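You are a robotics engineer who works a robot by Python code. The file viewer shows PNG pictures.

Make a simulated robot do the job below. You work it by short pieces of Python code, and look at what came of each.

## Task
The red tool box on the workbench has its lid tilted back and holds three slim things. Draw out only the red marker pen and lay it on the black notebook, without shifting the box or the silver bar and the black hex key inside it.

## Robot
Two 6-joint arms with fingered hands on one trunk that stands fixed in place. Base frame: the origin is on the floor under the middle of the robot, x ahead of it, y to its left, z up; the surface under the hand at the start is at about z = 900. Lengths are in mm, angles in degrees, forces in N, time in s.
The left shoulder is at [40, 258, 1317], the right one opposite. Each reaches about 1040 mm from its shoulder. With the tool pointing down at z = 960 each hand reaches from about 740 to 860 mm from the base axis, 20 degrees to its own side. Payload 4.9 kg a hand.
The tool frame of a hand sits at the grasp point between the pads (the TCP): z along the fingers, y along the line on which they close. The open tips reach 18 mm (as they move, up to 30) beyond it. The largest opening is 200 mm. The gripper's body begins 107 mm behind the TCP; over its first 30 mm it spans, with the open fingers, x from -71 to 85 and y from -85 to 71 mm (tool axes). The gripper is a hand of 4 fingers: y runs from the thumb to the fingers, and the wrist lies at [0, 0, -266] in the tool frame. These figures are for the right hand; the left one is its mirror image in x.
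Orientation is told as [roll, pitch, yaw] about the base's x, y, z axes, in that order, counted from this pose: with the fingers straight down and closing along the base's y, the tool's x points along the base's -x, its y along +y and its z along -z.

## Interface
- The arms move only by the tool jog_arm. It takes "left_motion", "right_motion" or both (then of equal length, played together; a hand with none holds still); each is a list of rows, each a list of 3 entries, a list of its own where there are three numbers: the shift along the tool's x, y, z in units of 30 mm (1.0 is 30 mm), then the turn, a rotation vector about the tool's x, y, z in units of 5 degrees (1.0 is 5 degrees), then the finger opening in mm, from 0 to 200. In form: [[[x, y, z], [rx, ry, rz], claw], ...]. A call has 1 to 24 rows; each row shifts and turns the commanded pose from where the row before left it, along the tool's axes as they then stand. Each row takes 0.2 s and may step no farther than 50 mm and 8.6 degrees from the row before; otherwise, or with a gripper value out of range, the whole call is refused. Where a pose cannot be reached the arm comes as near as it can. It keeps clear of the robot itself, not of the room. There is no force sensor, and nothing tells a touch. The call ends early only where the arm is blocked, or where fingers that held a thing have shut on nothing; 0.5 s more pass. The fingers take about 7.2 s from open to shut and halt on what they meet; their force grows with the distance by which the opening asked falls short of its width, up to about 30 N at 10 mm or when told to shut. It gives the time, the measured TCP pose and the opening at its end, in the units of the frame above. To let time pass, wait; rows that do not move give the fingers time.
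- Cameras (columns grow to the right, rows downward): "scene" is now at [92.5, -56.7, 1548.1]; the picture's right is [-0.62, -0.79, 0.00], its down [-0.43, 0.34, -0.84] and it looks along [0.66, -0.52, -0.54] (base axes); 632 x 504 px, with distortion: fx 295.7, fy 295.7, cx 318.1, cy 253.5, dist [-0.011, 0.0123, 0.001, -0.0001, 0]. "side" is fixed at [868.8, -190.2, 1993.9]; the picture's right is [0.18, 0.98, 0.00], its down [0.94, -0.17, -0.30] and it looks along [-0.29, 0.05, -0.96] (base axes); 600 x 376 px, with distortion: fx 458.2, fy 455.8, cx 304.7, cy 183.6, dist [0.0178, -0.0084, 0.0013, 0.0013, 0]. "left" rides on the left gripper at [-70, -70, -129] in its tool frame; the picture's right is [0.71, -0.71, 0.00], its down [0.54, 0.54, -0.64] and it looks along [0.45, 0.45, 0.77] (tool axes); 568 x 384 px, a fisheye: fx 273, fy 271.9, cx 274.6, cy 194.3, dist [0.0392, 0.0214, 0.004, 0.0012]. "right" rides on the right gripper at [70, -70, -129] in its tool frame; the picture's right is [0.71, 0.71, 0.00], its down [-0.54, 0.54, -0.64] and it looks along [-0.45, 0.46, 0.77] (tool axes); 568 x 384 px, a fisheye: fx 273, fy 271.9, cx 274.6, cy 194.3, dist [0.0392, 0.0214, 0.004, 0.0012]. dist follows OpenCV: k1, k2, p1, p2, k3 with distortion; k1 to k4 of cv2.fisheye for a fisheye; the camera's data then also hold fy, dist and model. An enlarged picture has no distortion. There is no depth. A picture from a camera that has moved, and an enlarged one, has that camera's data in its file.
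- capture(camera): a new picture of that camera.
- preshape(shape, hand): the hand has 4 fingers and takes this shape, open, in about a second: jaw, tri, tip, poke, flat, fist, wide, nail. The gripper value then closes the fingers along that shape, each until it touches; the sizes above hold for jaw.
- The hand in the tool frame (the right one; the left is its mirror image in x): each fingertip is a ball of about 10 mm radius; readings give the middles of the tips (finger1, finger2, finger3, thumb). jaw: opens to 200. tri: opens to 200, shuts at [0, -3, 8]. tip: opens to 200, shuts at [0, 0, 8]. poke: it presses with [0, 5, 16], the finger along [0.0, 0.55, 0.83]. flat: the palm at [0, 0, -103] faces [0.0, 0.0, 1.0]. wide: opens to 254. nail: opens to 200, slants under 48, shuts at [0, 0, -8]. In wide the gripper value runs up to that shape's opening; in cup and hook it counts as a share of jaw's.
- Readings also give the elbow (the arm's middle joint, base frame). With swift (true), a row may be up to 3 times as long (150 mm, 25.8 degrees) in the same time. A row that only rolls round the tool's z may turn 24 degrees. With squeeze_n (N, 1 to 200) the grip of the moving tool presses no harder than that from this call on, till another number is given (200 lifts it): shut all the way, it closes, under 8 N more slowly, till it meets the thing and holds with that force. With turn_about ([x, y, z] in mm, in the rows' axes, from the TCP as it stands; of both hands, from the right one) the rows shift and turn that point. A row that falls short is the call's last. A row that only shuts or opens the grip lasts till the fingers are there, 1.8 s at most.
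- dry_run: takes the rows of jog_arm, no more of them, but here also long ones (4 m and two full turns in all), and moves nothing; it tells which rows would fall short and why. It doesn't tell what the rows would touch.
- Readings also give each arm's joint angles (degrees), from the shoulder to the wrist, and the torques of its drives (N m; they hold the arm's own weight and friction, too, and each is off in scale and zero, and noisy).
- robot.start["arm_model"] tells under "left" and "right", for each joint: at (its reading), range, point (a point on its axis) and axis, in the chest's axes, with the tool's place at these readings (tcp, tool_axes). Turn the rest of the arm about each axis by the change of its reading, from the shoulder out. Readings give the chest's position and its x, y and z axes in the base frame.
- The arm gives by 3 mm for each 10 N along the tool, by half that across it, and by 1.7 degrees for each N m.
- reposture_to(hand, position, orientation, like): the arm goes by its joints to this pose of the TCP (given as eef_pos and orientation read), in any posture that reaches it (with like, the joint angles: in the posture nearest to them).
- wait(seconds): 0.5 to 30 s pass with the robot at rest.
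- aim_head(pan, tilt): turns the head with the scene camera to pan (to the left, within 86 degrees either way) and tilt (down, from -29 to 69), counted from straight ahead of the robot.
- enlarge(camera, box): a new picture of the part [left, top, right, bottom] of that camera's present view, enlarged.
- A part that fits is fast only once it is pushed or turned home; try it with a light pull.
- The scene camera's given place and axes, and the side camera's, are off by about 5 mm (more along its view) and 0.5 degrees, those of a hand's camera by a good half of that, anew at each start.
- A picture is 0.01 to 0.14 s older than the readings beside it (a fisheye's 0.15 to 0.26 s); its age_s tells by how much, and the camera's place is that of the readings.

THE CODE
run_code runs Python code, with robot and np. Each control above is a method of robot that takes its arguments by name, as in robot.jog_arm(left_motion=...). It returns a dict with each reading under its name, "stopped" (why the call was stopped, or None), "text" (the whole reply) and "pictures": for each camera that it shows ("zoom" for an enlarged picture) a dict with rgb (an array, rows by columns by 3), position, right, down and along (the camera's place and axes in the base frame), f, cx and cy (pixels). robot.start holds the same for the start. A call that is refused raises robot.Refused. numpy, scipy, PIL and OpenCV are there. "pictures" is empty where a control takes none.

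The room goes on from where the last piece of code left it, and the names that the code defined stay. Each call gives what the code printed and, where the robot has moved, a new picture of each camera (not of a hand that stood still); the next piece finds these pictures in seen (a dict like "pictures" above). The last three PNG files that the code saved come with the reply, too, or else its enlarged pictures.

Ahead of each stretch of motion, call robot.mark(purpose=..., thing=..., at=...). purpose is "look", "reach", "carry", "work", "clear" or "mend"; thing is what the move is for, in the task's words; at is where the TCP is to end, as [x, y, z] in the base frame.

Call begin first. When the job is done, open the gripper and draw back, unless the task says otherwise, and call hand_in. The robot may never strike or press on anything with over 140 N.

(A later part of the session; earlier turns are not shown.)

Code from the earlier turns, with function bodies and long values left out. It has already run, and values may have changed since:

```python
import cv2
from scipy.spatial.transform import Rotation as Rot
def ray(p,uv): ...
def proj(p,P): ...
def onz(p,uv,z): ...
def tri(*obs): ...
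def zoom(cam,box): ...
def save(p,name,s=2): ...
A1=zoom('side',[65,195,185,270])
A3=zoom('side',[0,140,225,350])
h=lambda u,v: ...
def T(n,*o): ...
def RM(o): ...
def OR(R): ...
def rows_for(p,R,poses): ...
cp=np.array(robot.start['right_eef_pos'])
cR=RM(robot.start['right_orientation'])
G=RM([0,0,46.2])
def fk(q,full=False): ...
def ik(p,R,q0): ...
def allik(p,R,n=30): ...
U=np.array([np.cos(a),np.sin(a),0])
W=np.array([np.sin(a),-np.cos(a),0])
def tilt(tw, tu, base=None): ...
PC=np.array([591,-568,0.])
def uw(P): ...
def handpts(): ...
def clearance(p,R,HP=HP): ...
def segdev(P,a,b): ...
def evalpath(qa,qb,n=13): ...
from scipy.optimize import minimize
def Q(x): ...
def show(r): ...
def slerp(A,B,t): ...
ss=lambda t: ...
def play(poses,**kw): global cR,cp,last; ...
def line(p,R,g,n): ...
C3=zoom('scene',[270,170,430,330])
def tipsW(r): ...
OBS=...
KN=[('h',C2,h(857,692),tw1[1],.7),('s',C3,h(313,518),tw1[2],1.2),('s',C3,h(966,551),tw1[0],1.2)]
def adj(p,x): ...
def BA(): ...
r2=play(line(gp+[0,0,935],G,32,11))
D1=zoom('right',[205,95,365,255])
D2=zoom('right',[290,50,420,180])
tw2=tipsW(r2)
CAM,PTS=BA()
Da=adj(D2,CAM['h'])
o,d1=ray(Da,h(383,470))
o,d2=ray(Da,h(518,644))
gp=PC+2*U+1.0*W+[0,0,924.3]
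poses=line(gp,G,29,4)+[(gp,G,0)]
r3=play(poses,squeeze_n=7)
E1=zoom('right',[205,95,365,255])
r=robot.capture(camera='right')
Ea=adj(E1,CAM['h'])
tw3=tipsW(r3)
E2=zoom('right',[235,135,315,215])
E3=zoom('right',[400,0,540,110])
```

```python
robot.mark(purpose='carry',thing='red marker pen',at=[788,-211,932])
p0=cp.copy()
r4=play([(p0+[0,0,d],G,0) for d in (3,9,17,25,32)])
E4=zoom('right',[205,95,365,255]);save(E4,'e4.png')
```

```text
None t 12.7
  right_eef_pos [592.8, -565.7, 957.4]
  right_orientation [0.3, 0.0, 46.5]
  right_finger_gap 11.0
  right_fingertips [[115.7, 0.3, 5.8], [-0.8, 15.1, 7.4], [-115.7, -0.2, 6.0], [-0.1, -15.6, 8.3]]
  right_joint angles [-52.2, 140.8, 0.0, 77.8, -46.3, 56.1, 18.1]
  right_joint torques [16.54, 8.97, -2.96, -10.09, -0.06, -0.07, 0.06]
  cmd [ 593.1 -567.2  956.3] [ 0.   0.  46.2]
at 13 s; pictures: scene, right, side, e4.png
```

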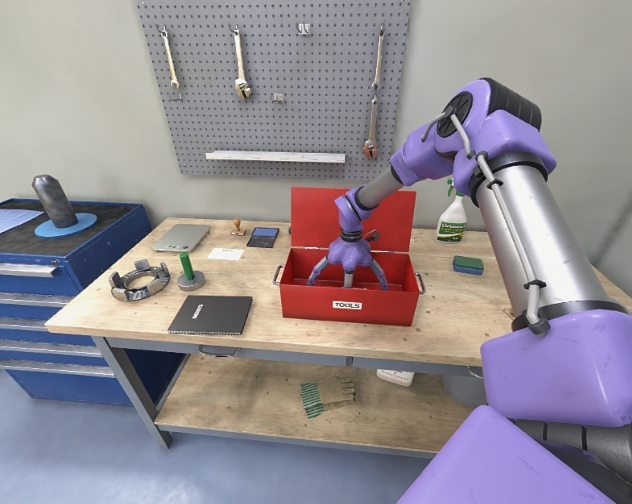

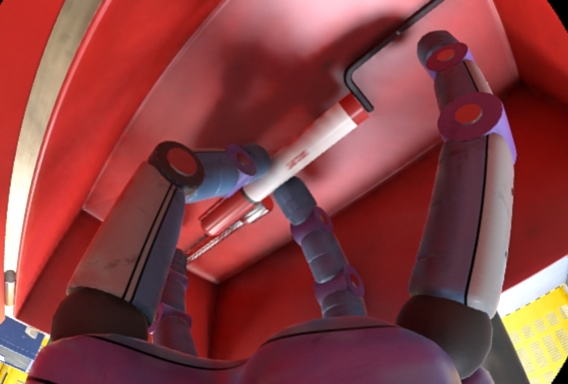

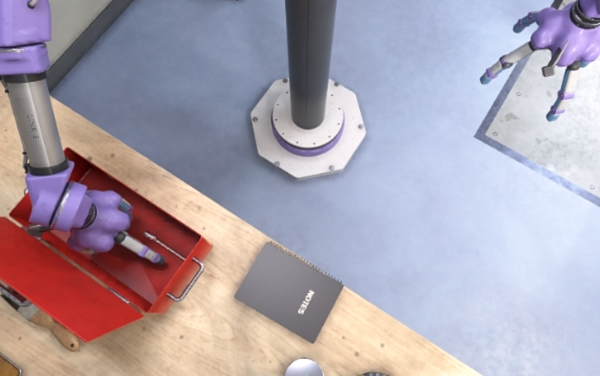

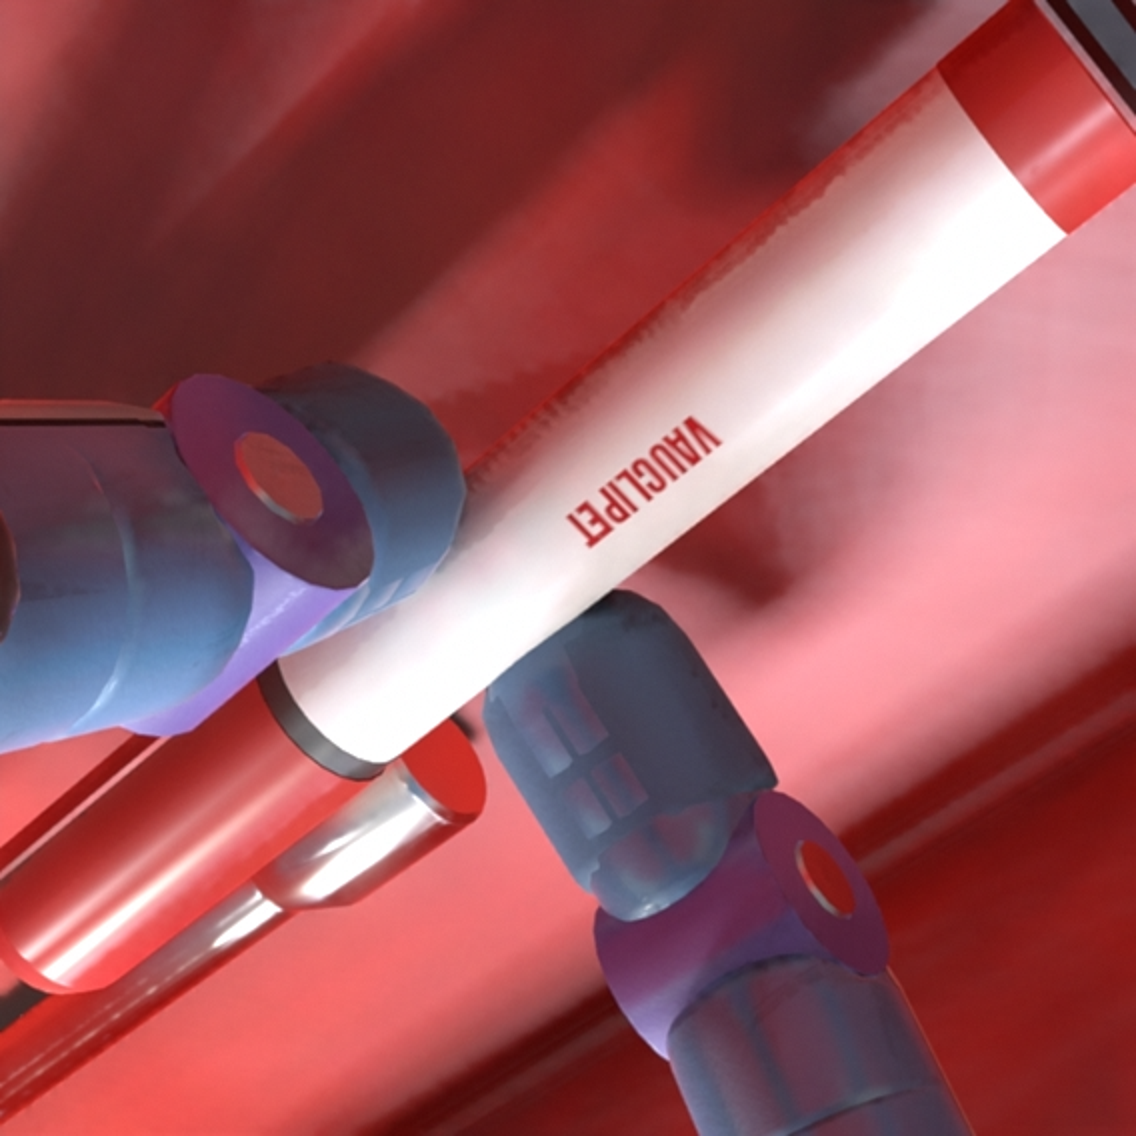

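```python
r=robot.wait(seconds=0.8);show(r)
```

```text
None t 13.5
  right_eef_pos [593.0, -565.9, 957.8]
  right_orientation [0.3, 0.1, 46.5]
  right_finger_gap 11.0
  right_fingertips [[115.7, 0.3, 5.8], [-0.8, 15.1, 7.4], [-115.7, -0.2, 6.0], [-0.1, -15.6, 8.3]]
  right_joint angles [-52.2, 140.8, 0.0, 77.7, -46.3, 56.2, 18.1]
  right_joint torques [15.89, 9.23, -3.02, -10.02, 0.07, -0.09, 0.12]
at 14 s; pictures: scene, side
```

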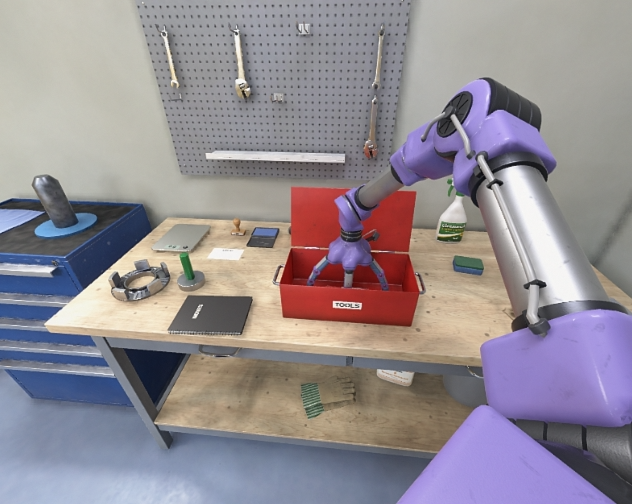

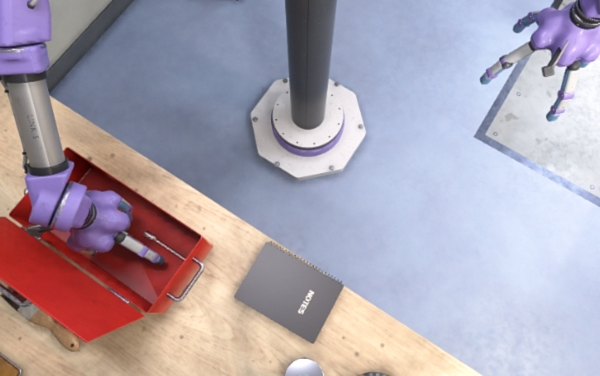

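```python
K1=zoom('right',[320,0,450,130]);Ka=adj(K1,CAM['h']);print('hexshort pred',proj(Ka,PTS['hexshort'])*2);save(K1,'k1.png')
P=[]
for s in (1,-1):
    for t in np.linspace(0,1,4):
        P+=[[0,s*(70-45*t),-103+121*t],[s*(70+60*t),0,-103+121*t],[s*(65+91*t),0,-103+100*t]]
    P+=[[s*70,0,18],[s*35,0,18]]
HP2=np.array(P+[[85,-85,-129],[0,0,18],[0,0,-200]])
clearance.__defaults__=(HP2,)
NB=np.mean([PTS[k] for k in ('nb1','nb2','nb3','nb4')],0);print('NB',NB,uw(NB))
ql,e=ik(np.array([590,-560,1075.]),G,r4['right_joint angles']);print(ql,e)
GP=RM([0,0,50]);pl=np.array([788,-211,930.])
qn,e=ik(pl+[0,0,60],GP,[61,-3.5,0,37.6,41,-122,-91]);print(qn,e)
def cost(x):
    qa,qb=Q(x[:6]),Q(x[6:])
    o=evalpath(ql,qa,4);a=evalpath(qa,qb,8);b=evalpath(qb,qn,6)
    return o['L']+a['L']+b['L']+2*(o['A']+a['A']+b['A'])+10*max(0,a['dev']-110)+10*max(0,a['sink']-5)+20*max(0,90-min(a['cl']))+10*max(0,45-min(b['cl']))
sols=[]
for x0 in ([-10,110,110,-60,40,40, 15,75,115,40,-30,-60],[-10,120,120,-60,30,30, 10,70,125,60,-50,-80],[-10,120,100,-60,30,30, 20,50,115,40,-70,-80]):
    s=minimize(cost,x0,method='SLSQP',bounds=[(-60,100),(106,142),(40,132),(-150,150),(30,120),(-160,160),(-60,100),(20,72),(40,132),(-150,150),(-140,-30),(-160,160)],options=dict(maxiter=100,eps=.05))
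    sols.append(s);print(s.fun,s.x)
s=min(sols,key=lambda s:s.fun);qa,qb=Q(s.x[:6]),Q(s.x[6:])
o=evalpath(ql,qa);a=evalpath(qa,qb);b=evalpath(qb,qn)
print([(k,round(o[k]),round(a[k]),round(b[k])) for k in ('L','A','dev','sink')])
for e_,st in ((o,3),(a,2),(b,2)):
    for f,c in list(zip(e_['F'],e_['cl']))[::st]: print('  ',f[0],f[1][:,2]*100,f[1][:,0]*100,round(c))
    print()
for t in np.linspace(0,1,5): print(fk(qa+(qb-qa)*t,True)[2][[3,5]].ravel())
for t in np.linspace(0,1,5): print(fk(qb+(qn-qb)*t,True)[2][[3,5]].ravel(),uw(fk(qb+(qn-qb)*t,True)[2][[3,5]]).ravel())
```

```text
hexshort pred [[345.7 975.4]]
NB [ 793.2 -210.1  912.2] [ 398.3 -101.7  912.2]
[-37.7 139.6   0.   81.3 -55.8  69.5  18.1] 1.5479785523042966e-12
[  66.2   -3.8    0.    37.    45.3 -129.7  -90.1] 9.975821541947564e-13
1828.3386526174436 [-14.  118.2 112.1 -27.5  44.7  56.9 -11.4  20.  131.5  60.6 -30.  -56.2]
1731.2279886038823 [-13.9 139.  103.8 -35.6  30.5  42.3  15.1  33.3 118.7  51.9 -33.4 -93.4]
3729.165053428275 [-20.3 117.1  93.9 -58.9  31.2  29.5  21.4  53.4 103.4  34.  -68.4 -81.2]
[('L', 249, 246, 488), ('A', 42, 71, 108), ('dev', 17, 80, 151), ('sink', 0, 0, 6)]
   [ 590. -560. 1075.] [  -0.    0. -100.] [-69.2 -72.2   0. ] 15
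   [ 619.9 -521.1 1106.6] [ 16.9   5.6 -98.4] [-69.5 -70.1 -16. ] 26
   [ 644.8 -480.4 1145.6] [ 33.2  11.7 -93.6] [-67.6 -66.2 -32.3] 45
   [ 663.2 -439.5 1190.9] [ 48.2  17.8 -85.8] [-63.5 -60.4 -48.1] 71
   [ 673.7 -399.8 1241.1] [ 61.4  23.4 -75.4] [-57.2 -52.6 -62.9] 103

   [ 673.7 -399.8 1241.1] [ 61.4  23.4 -75.4] [-57.2 -52.6 -62.9] 103
   [ 687.7 -397.3 1273.5] [ 77.2  41.9 -47.9] [-29.4 -43.2 -85.3] 100
   [ 698.1 -411.1 1302.7] [ 88.2  43.4 -18.3] [ -4.3 -31.2 -94.9] 113
   [ 705.2 -426.3 1311.4] [93.9 34.1  2.9] [ 11.3 -22.9 -96.7] 105
   [ 712.3 -419.1 1299.3] [96.2 24.5 12.1] [ 16.7 -17.7 -97. ] 101
   [ 718.8 -371.8 1284.3] [96.3 23.4 13.6] [ 17.3 -14.4 -97.4] 90
   [ 715.8 -283.7 1292.5] [92.7 33.9 15.9] [ 21.3 -12.7 -96.9] 123

   [ 715.8 -283.7 1292.5] [92.7 33.9 15.9] [ 21.3 -12.7 -96.9] 123
   [ 794.9 -336.6 1216. ] [97.  22.1 -9.6] [ -5.1 -20.2 -97.8] 57
   [ 844.9 -356.5 1135. ] [ 91.5  16.2 -36.9] [-32.5 -24.6 -91.3] 26
   [ 866.1 -341.4 1062.3] [ 76.6  15.5 -62.4] [-56.2 -31.  -76.7] 26
   [ 860.  -301.  1009.9] [ 53.8  16.1 -82.7] [-71.7 -42.8 -55. ] 27
   [ 831.1 -252.1  985.1] [ 26.6  12.4 -95.6] [-75.  -59.6 -28.7] 20
   [ 788. -211.  990.] [  -0.    0. -100.] [-64.3 -76.6   0. ] 13

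[ 139.5 -503.2 1582.2  510.8 -462.  1441.5]
[  89.2 -602.8 1455.2  471.9 -521.2 1376.4]
[  73.1 -630.4 1292.1  455.6 -517.1 1303.6]
[  98.1 -580.4 1135.1  459.6 -461.  1255.1]
[ 152.6 -463.1 1024.4  469.5 -373.9 1250.2]
[ 152.6 -463.1 1024.4  469.5 -373.9 1250.2] [-227.7 -389.  1024.4   56.  -222.  1250.2]
[ 228.1 -410.1 1030.9  569.8 -400.  1237.1] [-137.2 -371.2 1030.9  106.5 -131.6 1237.1]
[ 299.8 -353.2 1064.4  662.6 -382.7 1228.2] [ -46.5 -358.9 1064.4  183.3  -76.5 1228.2]
[ 357.8 -293.7 1121.8  740.3 -316.9 1233.3] [  36.5 -358.2 1121.8  284.6  -66.  1233.3]
[ 393.9 -233.4 1196.6  788.  -211.1 1255.7] [ 105.1 -373.9 1196.6  393.9 -104.8 1255.7]
at 14 s; pictures: k1.png
```

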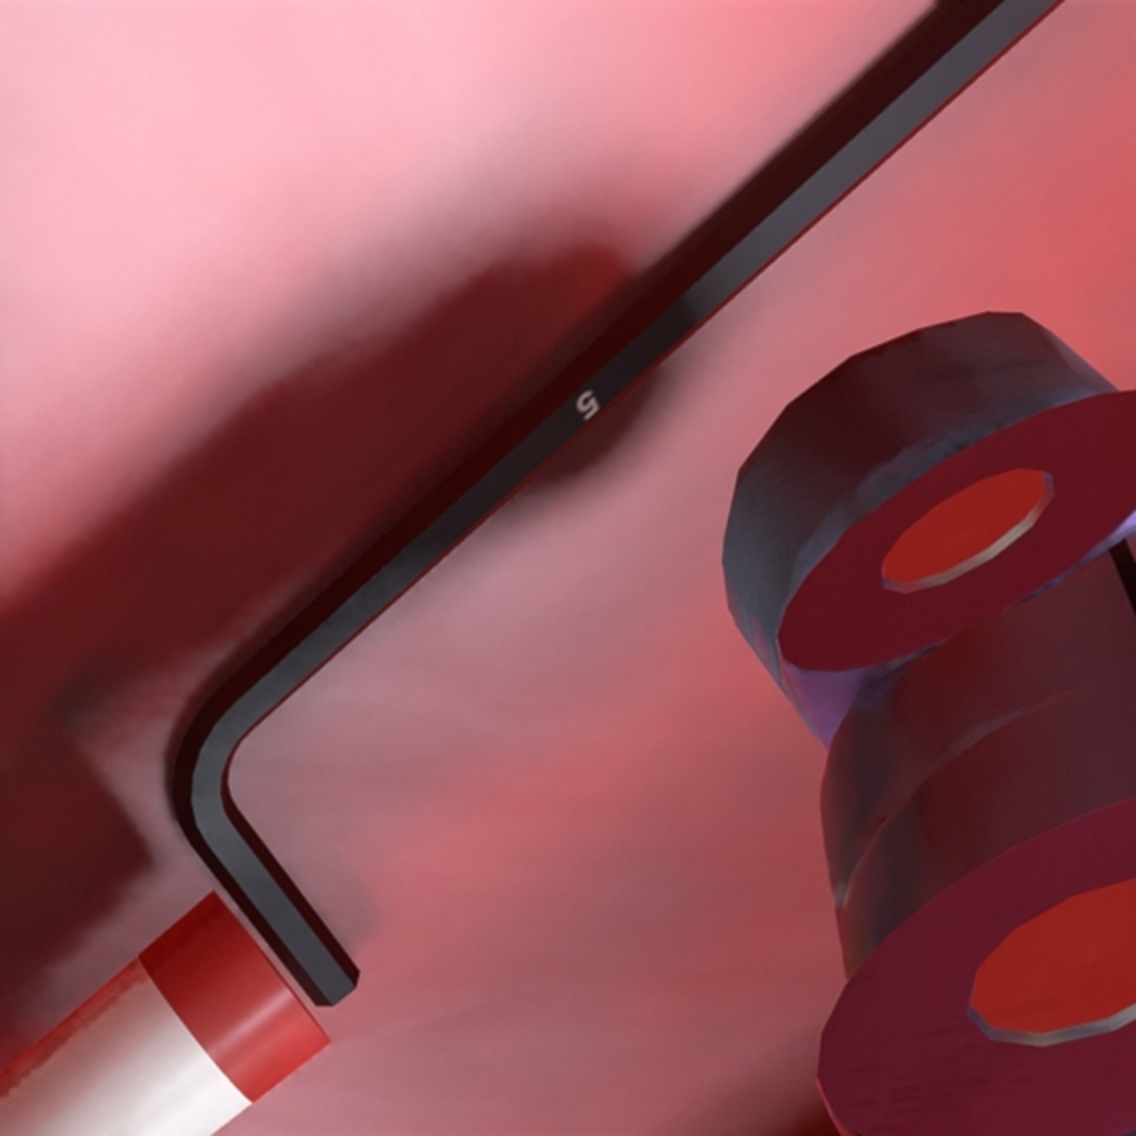

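```python
def cart(Fa,Fb,n):
    F=[(Fa[0]+(Fb[0]-Fa[0])*t,slerp(Fa[1],Fb[1],t)) for t in np.linspace(0,1,n)]
    return dict(F=F,L=np.linalg.norm(Fb[0]-Fa[0]),A=np.degrees(Rot.from_matrix(Fa[1].T@Fb[1]).magnitude()),cl=[clearance(*f) for f in F])
HP2=np.array([p for p in HP2 if abs(p[0])<140]);clearance.__defaults__=(HP2,)
Fl=fk(ql);Fn=(pl+[0,0,70],GP)
def cost(x):
    qa,qb=Q(x[:6]),Q(x[6:])
    a=evalpath(qa,qb,9);o=cart(Fl,a['F'][0],2);b=cart(a['F'][-1],Fn,5)
    return o['L']+a['L']+b['L']+2*(o['A']+a['A']+b['A'])+.5*max(0,a['dev']-100)**2+.5*max(0,a['sink']-5)**2+.5*sum(max(0,100-c)**2 for c in a['cl'])+.5*sum(max(0,35-c)**2 for c in b['cl'])
s=minimize(cost,s.x,method='SLSQP',bounds=[(-60,100),(106,140),(40,128),(-150,150),(32,120),(-160,160),(-60,100),(5,72),(40,128),(-150,150),(-140,-40),(-160,160)],options=dict(maxiter=150,eps=.01))
qa,qb=Q(s.x[:6]),Q(s.x[6:]);print(s.fun,qa,qb)
a=evalpath(qa,qb);print([(k,round(a[k])) for k in ('L','A','dev','sink')])
for f,c in list(zip(a['F'],a['cl']))[::2]: print('  ',f[0],uw(f[0]),f[1][:,2]*100,round(c))
def orth(R): return Rot.from_matrix(R).as_matrix()
pa,Ra=fk(qa);pb,Rb=fk(qb);Ra=orth(Ra);Rb=orth(Rb)
# leg 1: straight up out of the box, curving on toward pa
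def bez(P,t):
    P=[np.array(p,float) for p in P]
    while len(P)>1: P=[P[i]+(P[i+1]-P[i])*t for i in range(len(P)-1)]
    return P[0]
n=22;leg1=[];q=np.array(r4['right_joint angles'])
for i in range(1,n+1):
    t=ss(i/n);p=bez([cp,cp+[0,0,100],cp+[0,0,190]-15*W,pa],t)
    k=np.clip((p[2]-1045)/(pa[2]-1045),0,1);R=slerp(G,Ra,k**1.3)
    leg1.append((p,R,0));q,e=ik(p,R,q)
    print(uw(p),round(clearance(p,R)),'low',round((p+HP2@R.T)[:,2].min()),q,round(e,1))
rows=rows_for(cp,cR,leg1);print(max(np.linalg.norm(r[0])*30 for r in rows),max(np.linalg.norm(r[1])*5 for r in rows))
print(robot.dry_run(right_motion=rows)['text'])
q=qb
for f,c in zip(*[cart((pb,Rb),Fn,9)[k] for k in ('F','cl')]):
    q,e=ik(*f,q);print(uw(f[0]),round(c),q,round(e,1))
```

```text
1056.8406632648873 [-15.9 117.4   0.  102.2  -3.9  32.   41.4] [  1.7  72.    0.  128.   45.6 -40.    2.6]
[('L', 98), ('A', 38), ('dev', 31), ('sink', 0)]
   [ 669.6 -388.  1218. ] [ 184.3  -67.9 1218. ] [ 66.6  58.4 -46.4] 102
   [ 681.8 -389.7 1231.6] [ 191.5  -57.9 1231.6] [ 77.9  53.6 -32.5] 100
   [ 688.3 -392.8 1240.1] [ 193.8  -51.  1240.1] [ 86.1  45.8 -22.2] 100
   [ 689.1 -393.1 1241.5] [ 194.1  -50.3 1241.5] [ 91.4  36.9 -16.6] 101
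   [ 684.2 -386.3 1236.2] [ 195.7  -58.4 1236.2] [ 94.3  29.3 -15.6] 99
   [ 673.9 -369.4 1226.7] [ 200.7  -77.6 1226.7] [ 95.1  24.6 -18.6] 101
   [ 657.8 -341.3 1216.5] [ 209.8 -108.7 1216.5] [ 94.1  23.8 -23.9] 116
[  2.    1.  958.1] 0 low 940 [-51.8 140.7   0.   78.  -46.7  56.   18.7] 0.0
[  2.    1.  963.3] 0 low 945 [-51.2 140.5   0.   78.2 -47.2  56.5  18.7] 0.0
[  2.    0.9 971.4] 0 low 953 [-50.1 140.4   0.   78.5 -48.1  57.5  18.8] 0.0
[  2.1   0.6 982.2] 0 low 964 [-48.7 140.1   0.   78.9 -49.1  58.7  18.9] 0.0
[  2.4   0.2 995.2] 0 low 977 [-47.1 139.9   0.   79.3 -50.3  60.2  18.9] 0.0
[   3.1   -0.6 1010. ] 0 low 992 [-45.2 139.8   0.   79.8 -51.4  61.9  18.9] 0.0
[   4.5   -1.9 1026.3] 0 low 1008 [-43.3 139.8   0.   80.2 -52.5  63.7  18.8] 0.0
[   6.9   -3.7 1043.5] 0 low 1026 [-41.4 140.    0.   80.6 -53.4  65.7  18.7] 0.0
[  10.9   -6.2 1061.4] 0 low 1037 [-38.9 138.6   0.   80.8 -52.3  67.2  18.4] 0.0
[  16.7   -9.3 1079.6] 3 low 1045 [-36.1 136.2   0.   80.9 -49.9  68.4  18.7] 0.0
[  24.8  -13.2 1097.8] 10 low 1052 [-33.  133.5   0.   81.4 -47.1  68.9  19.8] 0.0
[  35.4  -17.9 1115.5] 17 low 1059 [-29.9 130.6   0.   82.3 -44.1  68.5  21.8] 0.0
[  48.6  -23.2 1132.5] 23 low 1065 [-26.7 127.5   0.   83.7 -41.   67.1  24.9] 0.0
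[  64.4  -29.2 1148.6] 31 low 1073 [-23.5 124.4   0.   85.8 -37.9  64.5  28.8] 0.0
[  82.2  -35.6 1163.5] 39 low 1081 [-20.5 121.4   0.   88.3 -34.9  60.7  33.2] 0.0
[ 101.6  -42.1 1177. ] 49 low 1089 [-17.9 118.8   0.   91.2 -31.7  55.9  37.8] 0.0
[ 121.4  -48.6 1188.8] 62 low 1098 [-16.1 116.9   0.   94.1 -28.1  50.5  41.7] 0.0
[ 140.7  -54.7 1198.9] 75 low 1106 [-15.1 115.8   0.   96.8 -23.5  44.9  44.4] 0.0
[ 157.9  -60.  1207. ] 86 low 1114 [-15.  115.8   0.   99.1 -17.7  39.7  45.1] 0.0
[ 171.8  -64.2 1213. ] 95 low 1120 [-15.3 116.3   0.  100.8 -11.3  35.5  44.1] 0.0
[ 181.   -66.9 1216.7] 100 low 1124 [-15.7 117.    0.  101.9  -6.   32.9  42.2] 0.0
[ 184.3  -67.9 1218. ] 102 low 1125 [-15.9 117.4   0.  102.2  -3.9  32.   41.4] 0.0
24.441453422990403 7.787948396071983
every row is in reach
right fingertips at the last pose, as now bent (base frame): [[591.0, -352.0, 1141.0], [671.0, -372.0, 1224.0], [755.0, -417.0, 1291.0], [678.0, -395.0, 1205.0]]
[ 209.8 -108.7 1216.5] 116 [  1.7  72.    0.  128.   45.6 -40.    2.6] 0.0
[ 232.9 -108.2 1189.4] 98 [ 12.5  53.1   0.  121.9  70.2 -61.4 -29.3] 0.0
[ 255.9 -107.7 1162.4] 80 [ 21.7  39.6   0.  114.9  79.4 -83.9 -41.3] 0.0
[ 278.9 -107.3 1135.3] 65 [  29.8   28.7    0.   106.9   83.3 -104.4  -47.4] 0.0
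[ 301.9 -106.8 1108.3] 58 [  36.9   19.6    0.    97.8   84.  -121.6  -51.6] 0.0
[ 325.  -106.3 1081.2] 47 [  43.5   12.     0.    87.3   81.7 -134.7  -56.1] 0.0
[ 348.  -105.9 1054.1] 35 [  49.8    5.6    0.    75.    75.2 -141.9  -63. ] 0.0
[ 371.  -105.4 1027.1] 23 [  56.8    0.4    0.    59.8   63.4 -141.4  -74. ] 0.0
[ 394.  -104.9 1000. ] 39 [  66.7   -3.8    0.    37.5   46.4 -131.4  -89. ] 0.0
at 14 s; pictures: scene, side
```

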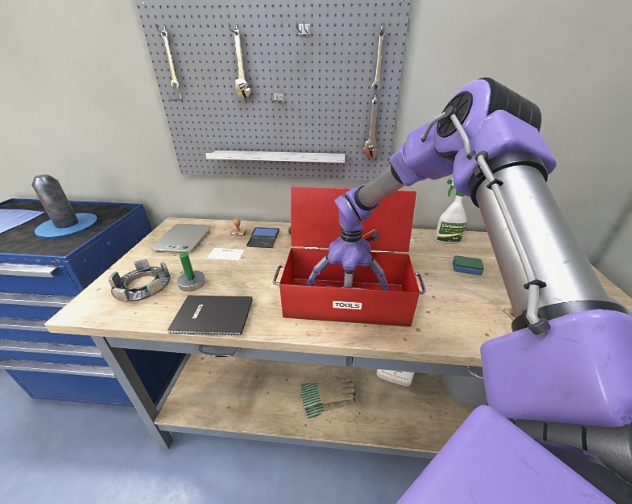

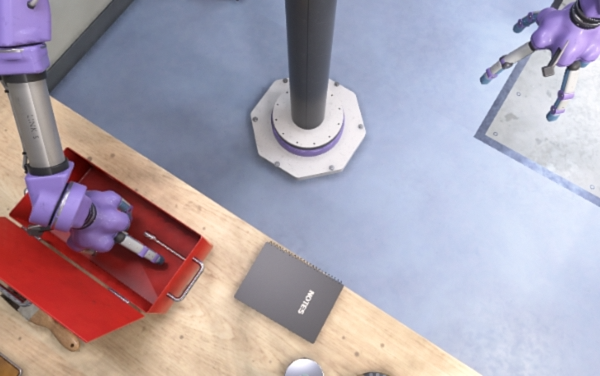

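```python
robot.mark(purpose='carry',thing='red marker pen',at=[788,-211,930])
r5=play(leg1)
print(qa)
E5=zoom('right',[205,95,365,255]);save(E5,'e5.png')
```

```text
None t 18.4
  right_eef_pos [670.7, -387.7, 1219.0]
  right_orientation [52.2, -40.3, -22.0]
  right_finger_gap 10.5
  right_fingertips [[114.4, 0.3, 6.0], [-0.2, 15.7, 8.3], [-114.6, 0.1, 6.1], [0.3, -15.2, 7.5]]
  right_joint angles [-16.4, 118.2, 0.0, 101.9, -2.4, 32.3, 40.6]
  right_joint torques [11.13, 15.03, -2.87, -6.09, 0.63, 0.07, 0.08]
  cmd [ 669.6 -388.  1218. ] [ 52.3 -40.7 -22. ]
[-15.9 117.4   0.  102.2  -3.9  32.   41.4]
at 18 s; pictures: scene, right, side, e5.png
```

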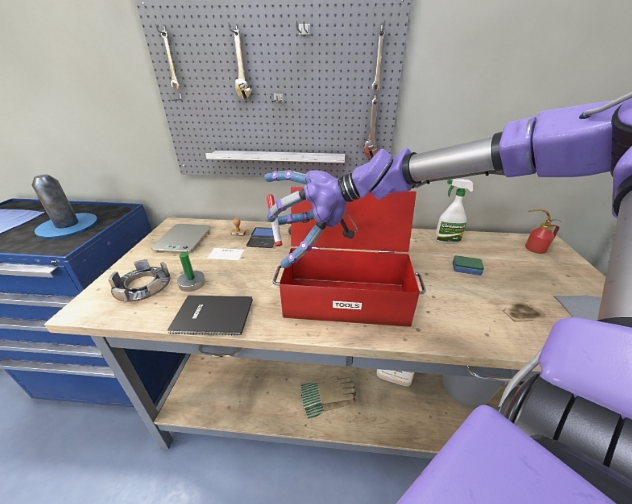

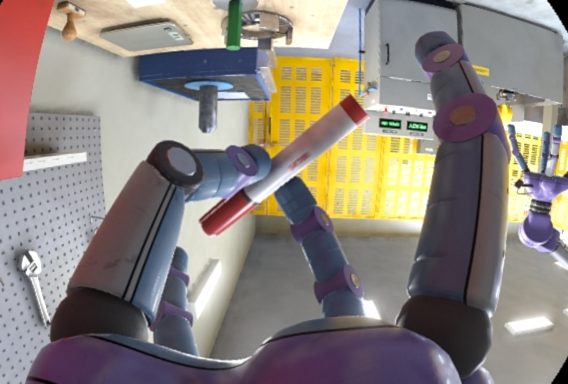

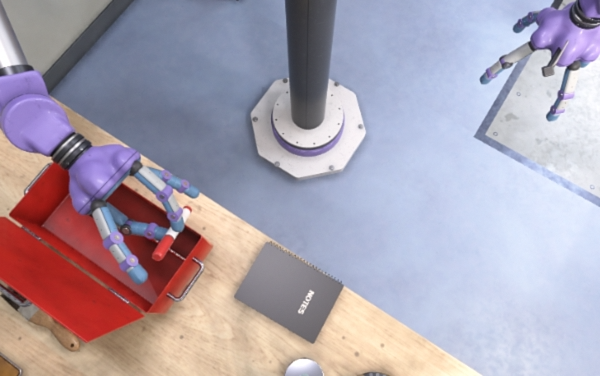

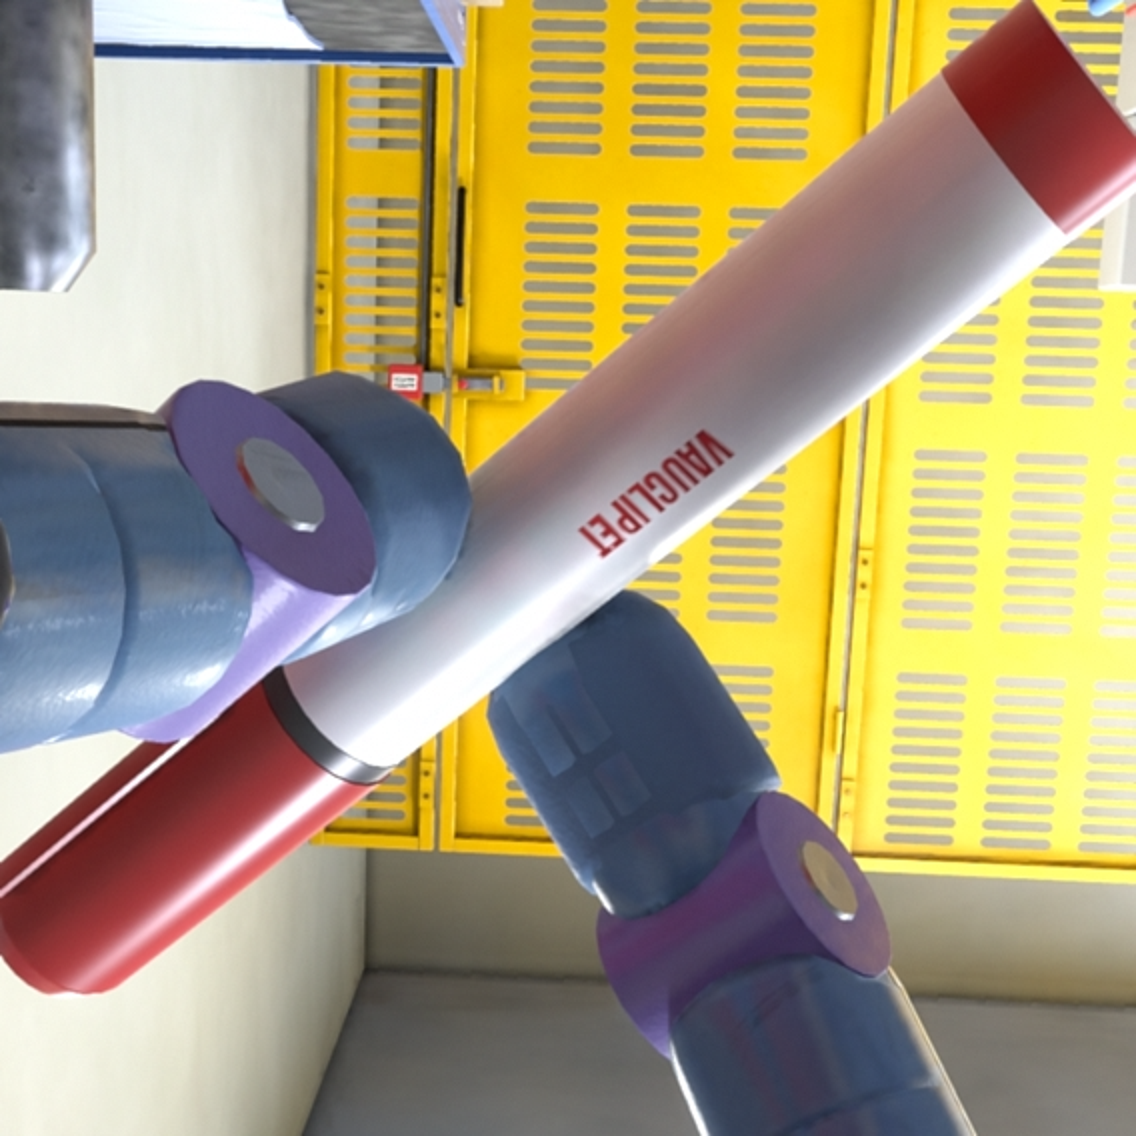

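```python
robot.mark(purpose='carry',thing='red marker pen',at=[788,-211,930])
r6=robot.reposture_to(hand='right',position=[float(v) for v in pb],orientation=[float(v) for v in OR(Rb)],like=[float(v) for v in qb])
show(r6);print(pb,OR(Rb),qb)
cp,cR=pb.copy(),Rb.copy()
E6=zoom('right',[205,95,365,255]);save(E6,'e6.png')
```

```text
Traceback (most recent call last):
  File "code22", line 2, in <module>
    r6=robot.reposture_to(hand='right',position=[float(v) for v in pb],orientation=[float(v) for v in OR(Rb)],like=[float(v) for v in qb])
Refused: it found no way there; nothing moved
at 18 s; pictures: scene, side
```

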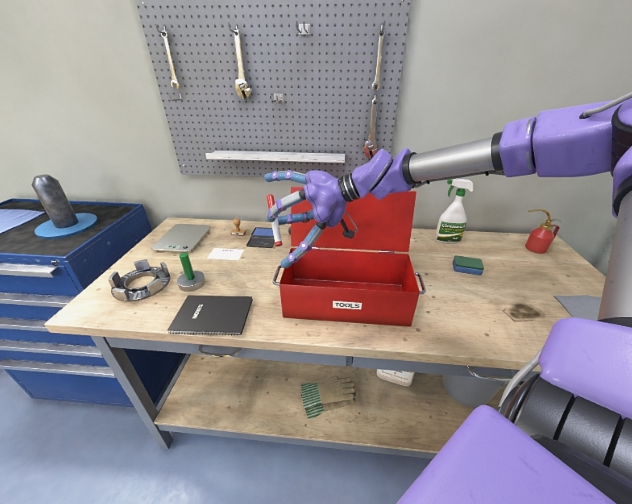

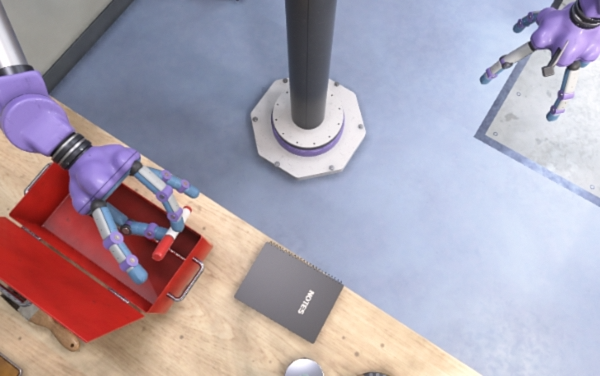

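```python
cp,cR=leg1[-1][0].copy(),leg1[-1][1].copy()
qc=np.array(r5['right_joint angles'])
print(pb,OR(Rb));print(np.array(allik(pb,Rb,40)))
q=qb;cands=[]
for f in cart((pb,Rb),Fn,9)['F'][:6]:
    q,e=ik(*f,q);a=evalpath(qc,q,21);cands.append((f,q))
    print(f[0],OR(f[1]),q,[(k,round(a[k])) for k in ('L','A','dev','sink')],round(min(a['cl'])))
    print('   ',robot.dry_run(right_motion=rows_for(cp,cR,[(f[0],f[1],0)]))['text'].split('\n')[0])
```

```text
[ 657.8 -341.3 1216.5] [ 69.2 -47.5 -60.2]
[[   1.7   72.     0.   128.    45.6  -40.     2.6]
 [   1.7   72.     0.   128.  -155.    40.1  161.9]
 [ -13.1  108.     0.   128.    -0.3  -28.7   69.1]]
[ 657.8 -341.3 1216.5] [ 69.2 -47.5 -60.2] [  1.7  72.    0.  128.   45.6 -40.    2.6] [('L', 97), ('A', 38), ('dev', 29), ('sink', 0)] 98
    right hand would fall short: row 1 (row 1: the arm can't take that pose from this posture; short by 28.0 mm and 17.0 degrees; another posture of the arm reaches the last pose)
[ 674.1 -325.  1189.4] [ 54.3 -49.8 -40.9] [ 12.5  53.1   0.  121.9  70.2 -61.4 -29.3] [('L', 266), ('A', 61), ('dev', 89), ('sink', 0)] 56
    right hand would fall short: row 1 (row 1: the arm can't take that pose from this posture; short by 29.0 mm and 9.0 degrees; another posture of the arm reaches the last pose)
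[ 690.3 -308.7 1162.4] [ 38.8 -48.6 -21.1] [ 21.7  39.6   0.  114.9  79.4 -83.9 -41.3] [('L', 436), ('A', 89), ('dev', 149), ('sink', 3)] 14
    every row is in reach
[ 706.6 -292.5 1135.3] [ 25.5 -44.2  -3.4] [  29.8   28.7    0.   106.9   83.3 -104.4  -47.4] [('L', 600), ('A', 118), ('dev', 207), ('sink', 12)] 0
    right hand would fall short: row 1 (row 1: joint 2 at its end (1 is at the shoulder); short by 19.0 mm and 3.0 degrees; another posture of the arm reaches the last pose)
[ 722.9 -276.2 1108.3] [ 15.4 -37.5  11.3] [  36.9   19.6    0.    97.8   84.  -121.6  -51.6] [('L', 761), ('A', 146), ('dev', 263), ('sink', 25)] 0
    right hand would fall short: row 1 (row 1: joint 2 at its end (1 is at the shoulder); short by 61.0 mm and 11.0 degrees; another posture of the arm reaches the last pose)
[ 739.2 -259.9 1081.2] [  8.4 -29.2  23.2] [  43.5   12.     0.    87.3   81.7 -134.7  -56.1] [('L', 922), ('A', 173), ('dev', 318), ('sink', 38)] 0
    right hand would fall short: row 1 (row 1: joint 2 at its end (1 is at the shoulder); short by 101.0 mm and 21.0 degrees; another posture of the arm reaches the last pose)
at 18 s; pictures: scene, side
```

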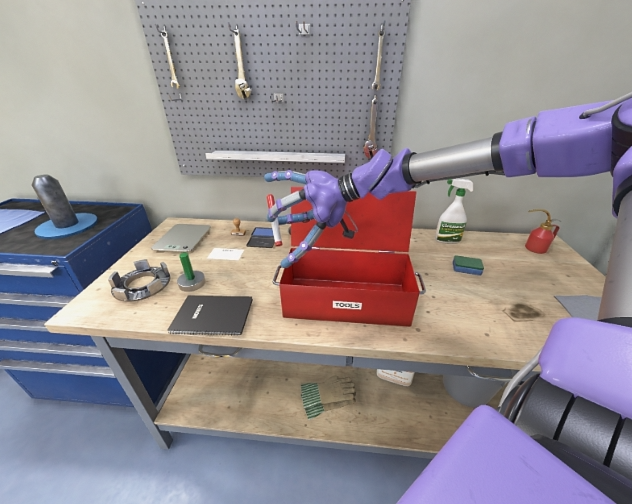

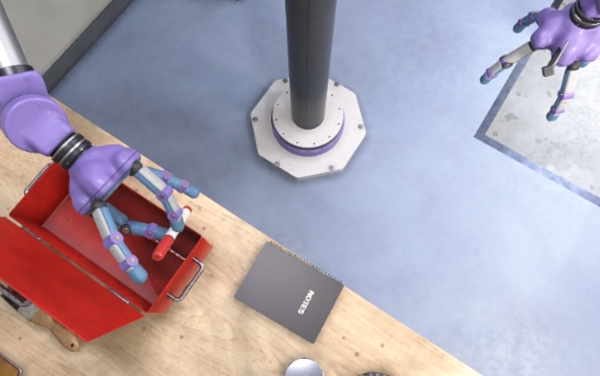

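```python
def jpath(qs,ns):
    out=[]
    for (a,b),n in zip(zip(qs[:-1],qs[1:]),ns):
        out+=[a+(b-a)*i/n for i in range(1,n+1)]
    return out
def topose(qs,g=0): return [(fk(q)[0],orth(fk(q)[1]),g) for q in qs]
qn2,_=ik(*Fn,qn)
for n1 in (5,8,12):
    poses=topose(jpath([qc,qb],[n1]))+[(f[0],f[1],0) for f in cart((pb,Rb),Fn,13)['F'][1:]]
    d=robot.dry_run(right_motion=rows_for(cp,cR,poses));print(n1,d['text'].split('\n')[0])
print(d.keys())
```

```text
5 every row is in reach
8 every row is in reach
12 every row is in reach
dict_keys(['stopped', 'text', 'every row is in reach', 'right fingertips at the last pose, as now bent (base frame)', 'pictures'])
at 18 s; pictures: scene, side
```

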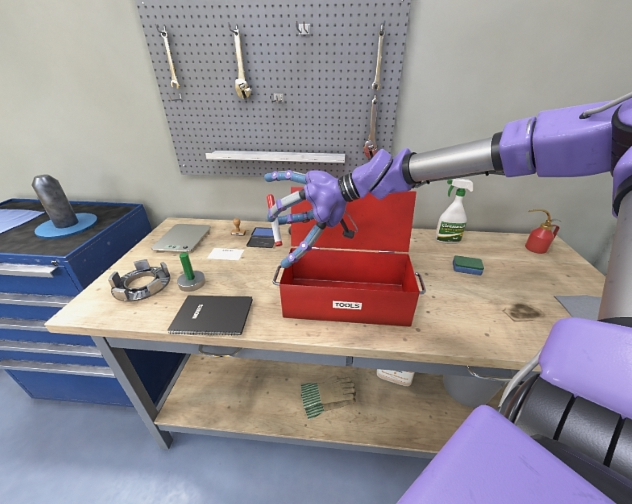

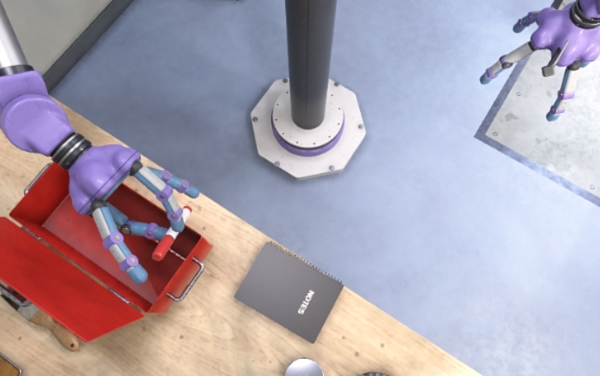

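```python
poses=topose(jpath([qa,qb],[8]))
pe=pl+[0,0,70]
wts=np.array([.7,.85]+[1]*11+[.8,.55,.3]);ts=np.cumsum(wts)/wts.sum()
q=qb
for t in ts:
    p=bez([pb,(pb+pe)/2+20*U+[0,0,15],pe],t);R=slerp(Rb,GP,t);poses.append((p,R,0))
    q,e=ik(p,R,q);print(uw(p),round(clearance(p,R)),q,round(e,1))
rows=rows_for(cp,cR,poses);mx=(max(np.linalg.norm(r[0])*30 for r in rows),max(np.linalg.norm(r[1])*5 for r in rows));print(mx)
d=robot.dry_run(right_motion=rows);print(d['text'])
if d['text'].startswith('every row') and mx[1]<8.55 and min(clearance(p,R) for p,R,g in poses)>20:
    robot.mark(purpose='carry',thing='red marker pen',at=[788,-211,930])
    r6=play(poses)
    E6=zoom('right',[205,95,365,255]);save(E6,'e6.png')
```

```text
[ 220.8 -108.5 1207.2] 109 [  7.1  62.    0.  125.6  59.1 -49.2 -15.3] 0.0
[ 233.8 -108.3 1195.8] 102 [ 12.6  53.    0.  122.5  68.5 -60.8 -27.3] 0.0
[ 248.8 -108.  1182. ] 95 [ 18.3  44.5   0.  118.6  74.9 -74.  -35.6] 0.0
[ 263.4 -107.7 1168. ] 87 [ 23.4  37.3   0.  114.4  78.9 -86.5 -40.9] 0.0
[ 277.6 -107.5 1153.7] 79 [ 28.1  31.    0.  109.8  81.3 -98.1 -44.5] 0.0
[ 291.3 -107.2 1139. ] 73 [  32.5   25.4    0.   104.9   82.7 -108.7  -47.4] 0.0
[ 304.7 -106.9 1124.1] 69 [  36.5   20.4    0.    99.7   83.2 -118.2  -49.8] 0.0
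[ 317.7 -106.7 1108.9] 62 [  40.3   16.     0.    94.1   82.8 -126.4  -52.2] 0.0
[ 330.3 -106.4 1093.3] 52 [  43.8   12.     0.    88.1   81.4 -133.2  -54.9] 0.0
[ 342.5 -106.1 1077.5] 44 [  47.3    8.4    0.    81.6   78.9 -138.4  -58.2] 0.0
[ 354.3 -105.9 1061.4] 37 [  50.7    5.2    0.    74.5   74.8 -141.5  -62.6] 0.0
[ 365.7 -105.6 1045. ] 29 [  54.2    2.4    0.    66.6   69.1 -142.3  -68.2] 0.0
[ 376.7 -105.3 1028.2] 27 [  58.1   -0.2    0.    57.6   61.8 -140.6  -75.1] 0.0
[ 385.2 -105.1 1014.6] 33 [  61.7   -2.     0.    49.    54.8 -137.3  -81.4] 0.0
[ 391.  -105.  1005.2] 37 [  64.7   -3.2    0.    42.    49.5 -133.9  -86.2] 0.0
[ 394.  -104.9 1000. ] 39 [  66.7   -3.8    0.    37.5   46.4 -131.4  -89. ] 0.0
(np.float64(26.54592720733775), np.float64(8.123923901346139))
every row is in reach
right fingertips at the last pose, as now bent (base frame): [[713.0, -299.0, 995.0], [774.0, -200.0, 992.0], [860.0, -122.0, 995.0], [798.0, -220.0, 993.0]]
stopped in row 24 (right hand): the arm was blocked; the commanded pose is now the measured one t 24.2
  right_eef_pos [687.1, -310.6, 1038.6]
  right_orientation [10.7, -44.4, 35.6]
  right_finger_gap 10.9
  right_fingertips [[114.4, 0.3, 6.0], [0.1, 15.1, 8.5], [-115.4, -0.7, 6.7], [0.4, -16.2, 8.6]]
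  right_joint angles [-46.0, 147.8, 0.0, 94.7, -124.3, -36.7, 173.6]
  right_joint torques [15.96, 7.31, -3.0, -8.95, 0.58, -0.44, 0.09]
  cmd [ 788. -211. 1000.] [ 0.  0. 50.]
at 24 s; pictures: scene, right, side, e6.png
```

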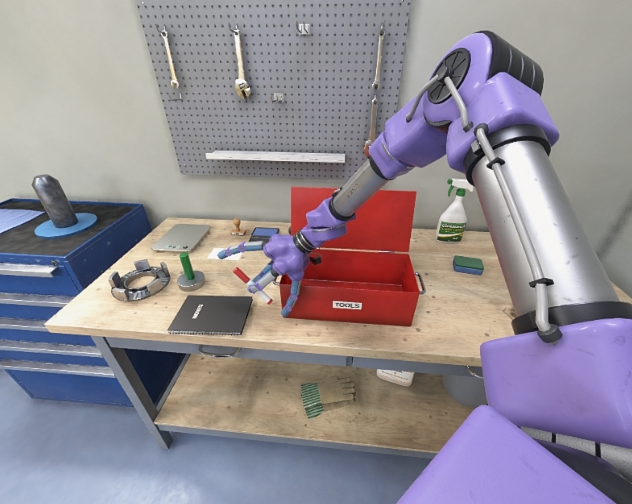

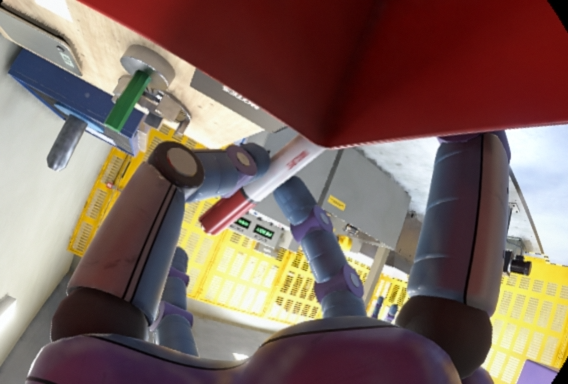

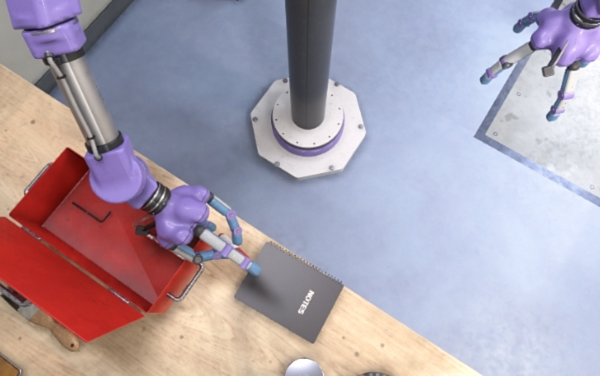

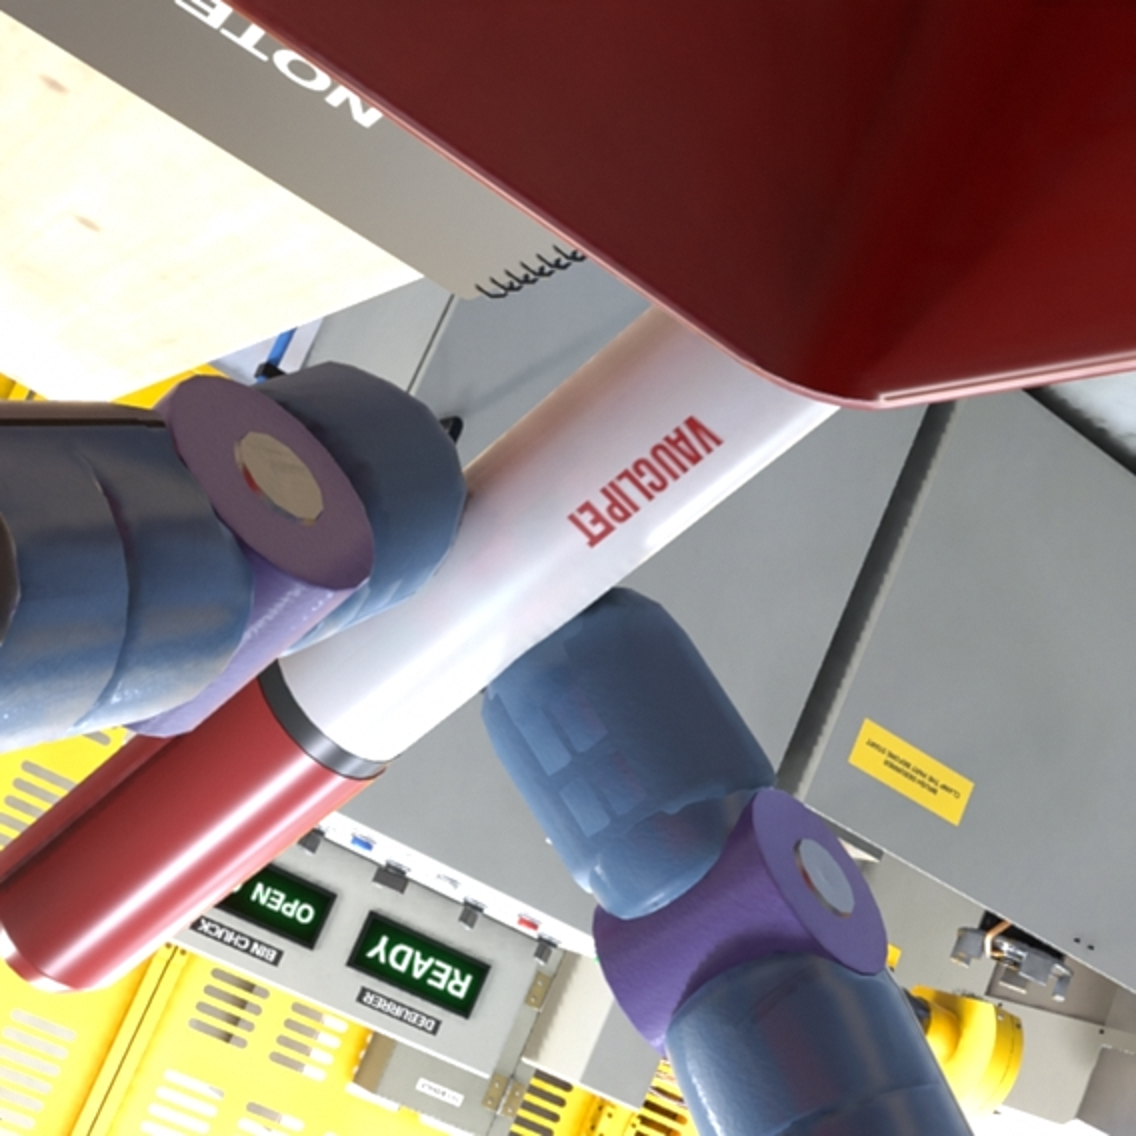

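```python
print(r6['text'])
cp=np.array(r6['right_eef_pos']);cR=RM(r6['right_orientation'])
M1=zoom('side',[0,140,225,350]);M2=zoom('scene',[210,215,340,335]);M3=zoom('scene',[270,170,430,330])
save(M1,'m1.png');save(M2,'m2.png');save(M3,'m3.png')
print('tips',uw(tipsW(r6)),'cam',uw(seen['right']['position']))
print('corner in tool',cR.T@(PTS['rimFL']-cp))
def shift(a,b,box):
    x0,y0,x1,y1=box;g=lambda p:cv2.cvtColor(p['rgb'],cv2.COLOR_RGB2GRAY).astype(np.float32)
    m=cv2.matchTemplate(g(b)[y0-8:y1+8,x0-8:x1+8],g(a)[y0:y1,x0:x1],cv2.TM_CCOEFF_NORMED);j=np.unravel_index(m.argmax(),m.shape);return int(j[1]-8),int(j[0]-8),round(float(m.max()),2)
print(shift(A3,M1,(145,335,190,368)),shift(A3,M1,(250,295,310,325)),shift(A3,M1,(10,120,85,185)),shift(C3,M3,(255,405,360,445)),shift(C3,M3,(490,315,560,495)))
```

```text
time_s: 24.2
left_eef_pos: [444.2, 405.8, 1117.7]
left_orientation: [0.1, 0.1, 0.0]
left_finger_gap: 200.0
left_shape: jaw
left_fingertips: [[-109.4, -0.6, 8.2], [-0.3, 110.4, 8.1], [109.9, -0.1, 8.1], [-0.9, -110.2, 8.1]]
left_joint angles: [-8.7, 130.6, 0.0, 121.4, -78.4, 73.3, -83.9]
left_joint torques: [17.08, 11.37, -0.05, -5.1, 0.2, -0.08, 0.13]
left_elbow: [109.4, 542.7, 1550.1]
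right_eef_pos: [687.1, -310.6, 1038.6]
right_orientation: [10.7, -44.4, 35.6]
right_finger_gap: 10.9
right_shape: tip
right_fingertips: [[114.4, 0.3, 6.0], [0.1, 15.1, 8.5], [-115.4, -0.7, 6.7], [0.4, -16.2, 8.6]]
right_joint angles: [-46.0, 147.8, 0.0, 94.7, -124.3, -36.7, 173.6]
right_joint torques: [15.96, 7.31, -3.0, -8.95, 0.58, -0.44, 0.09]
right_elbow: [291.5, -456.3, 1514.9]
right joints allow a turn about the tool's z of: [0.0, 0.0]
chest position: [0.3, 0.5, 1318.5]
chest axes: [[1.0, 0.0, 0.0], [0.0, 1.0, 0.0], [0.0, 0.0, 1.0]]
head pan, tilt: [-38.0, 33.0]
stopped in row 24 (right hand): the arm was blocked; the commanded pose is now the measured one
tips [[ 176.2 -124.5  954.4]
 [ 259.1 -124.2 1034.6]
 [ 338.1  -93.3 1114.5]
 [ 257.3  -93.3 1030.1]] cam [ 108.6  -43.2 1072.6]
corner in tool [ 49.5 -21.6 -40.6]
(0, 0, 1.0) (0, 0, 1.0) (0, 0, 1.0) (0, 0, 1.0) (0, 0, 0.99)
at 24 s; pictures: m1.png, m2.png, m3.png
```

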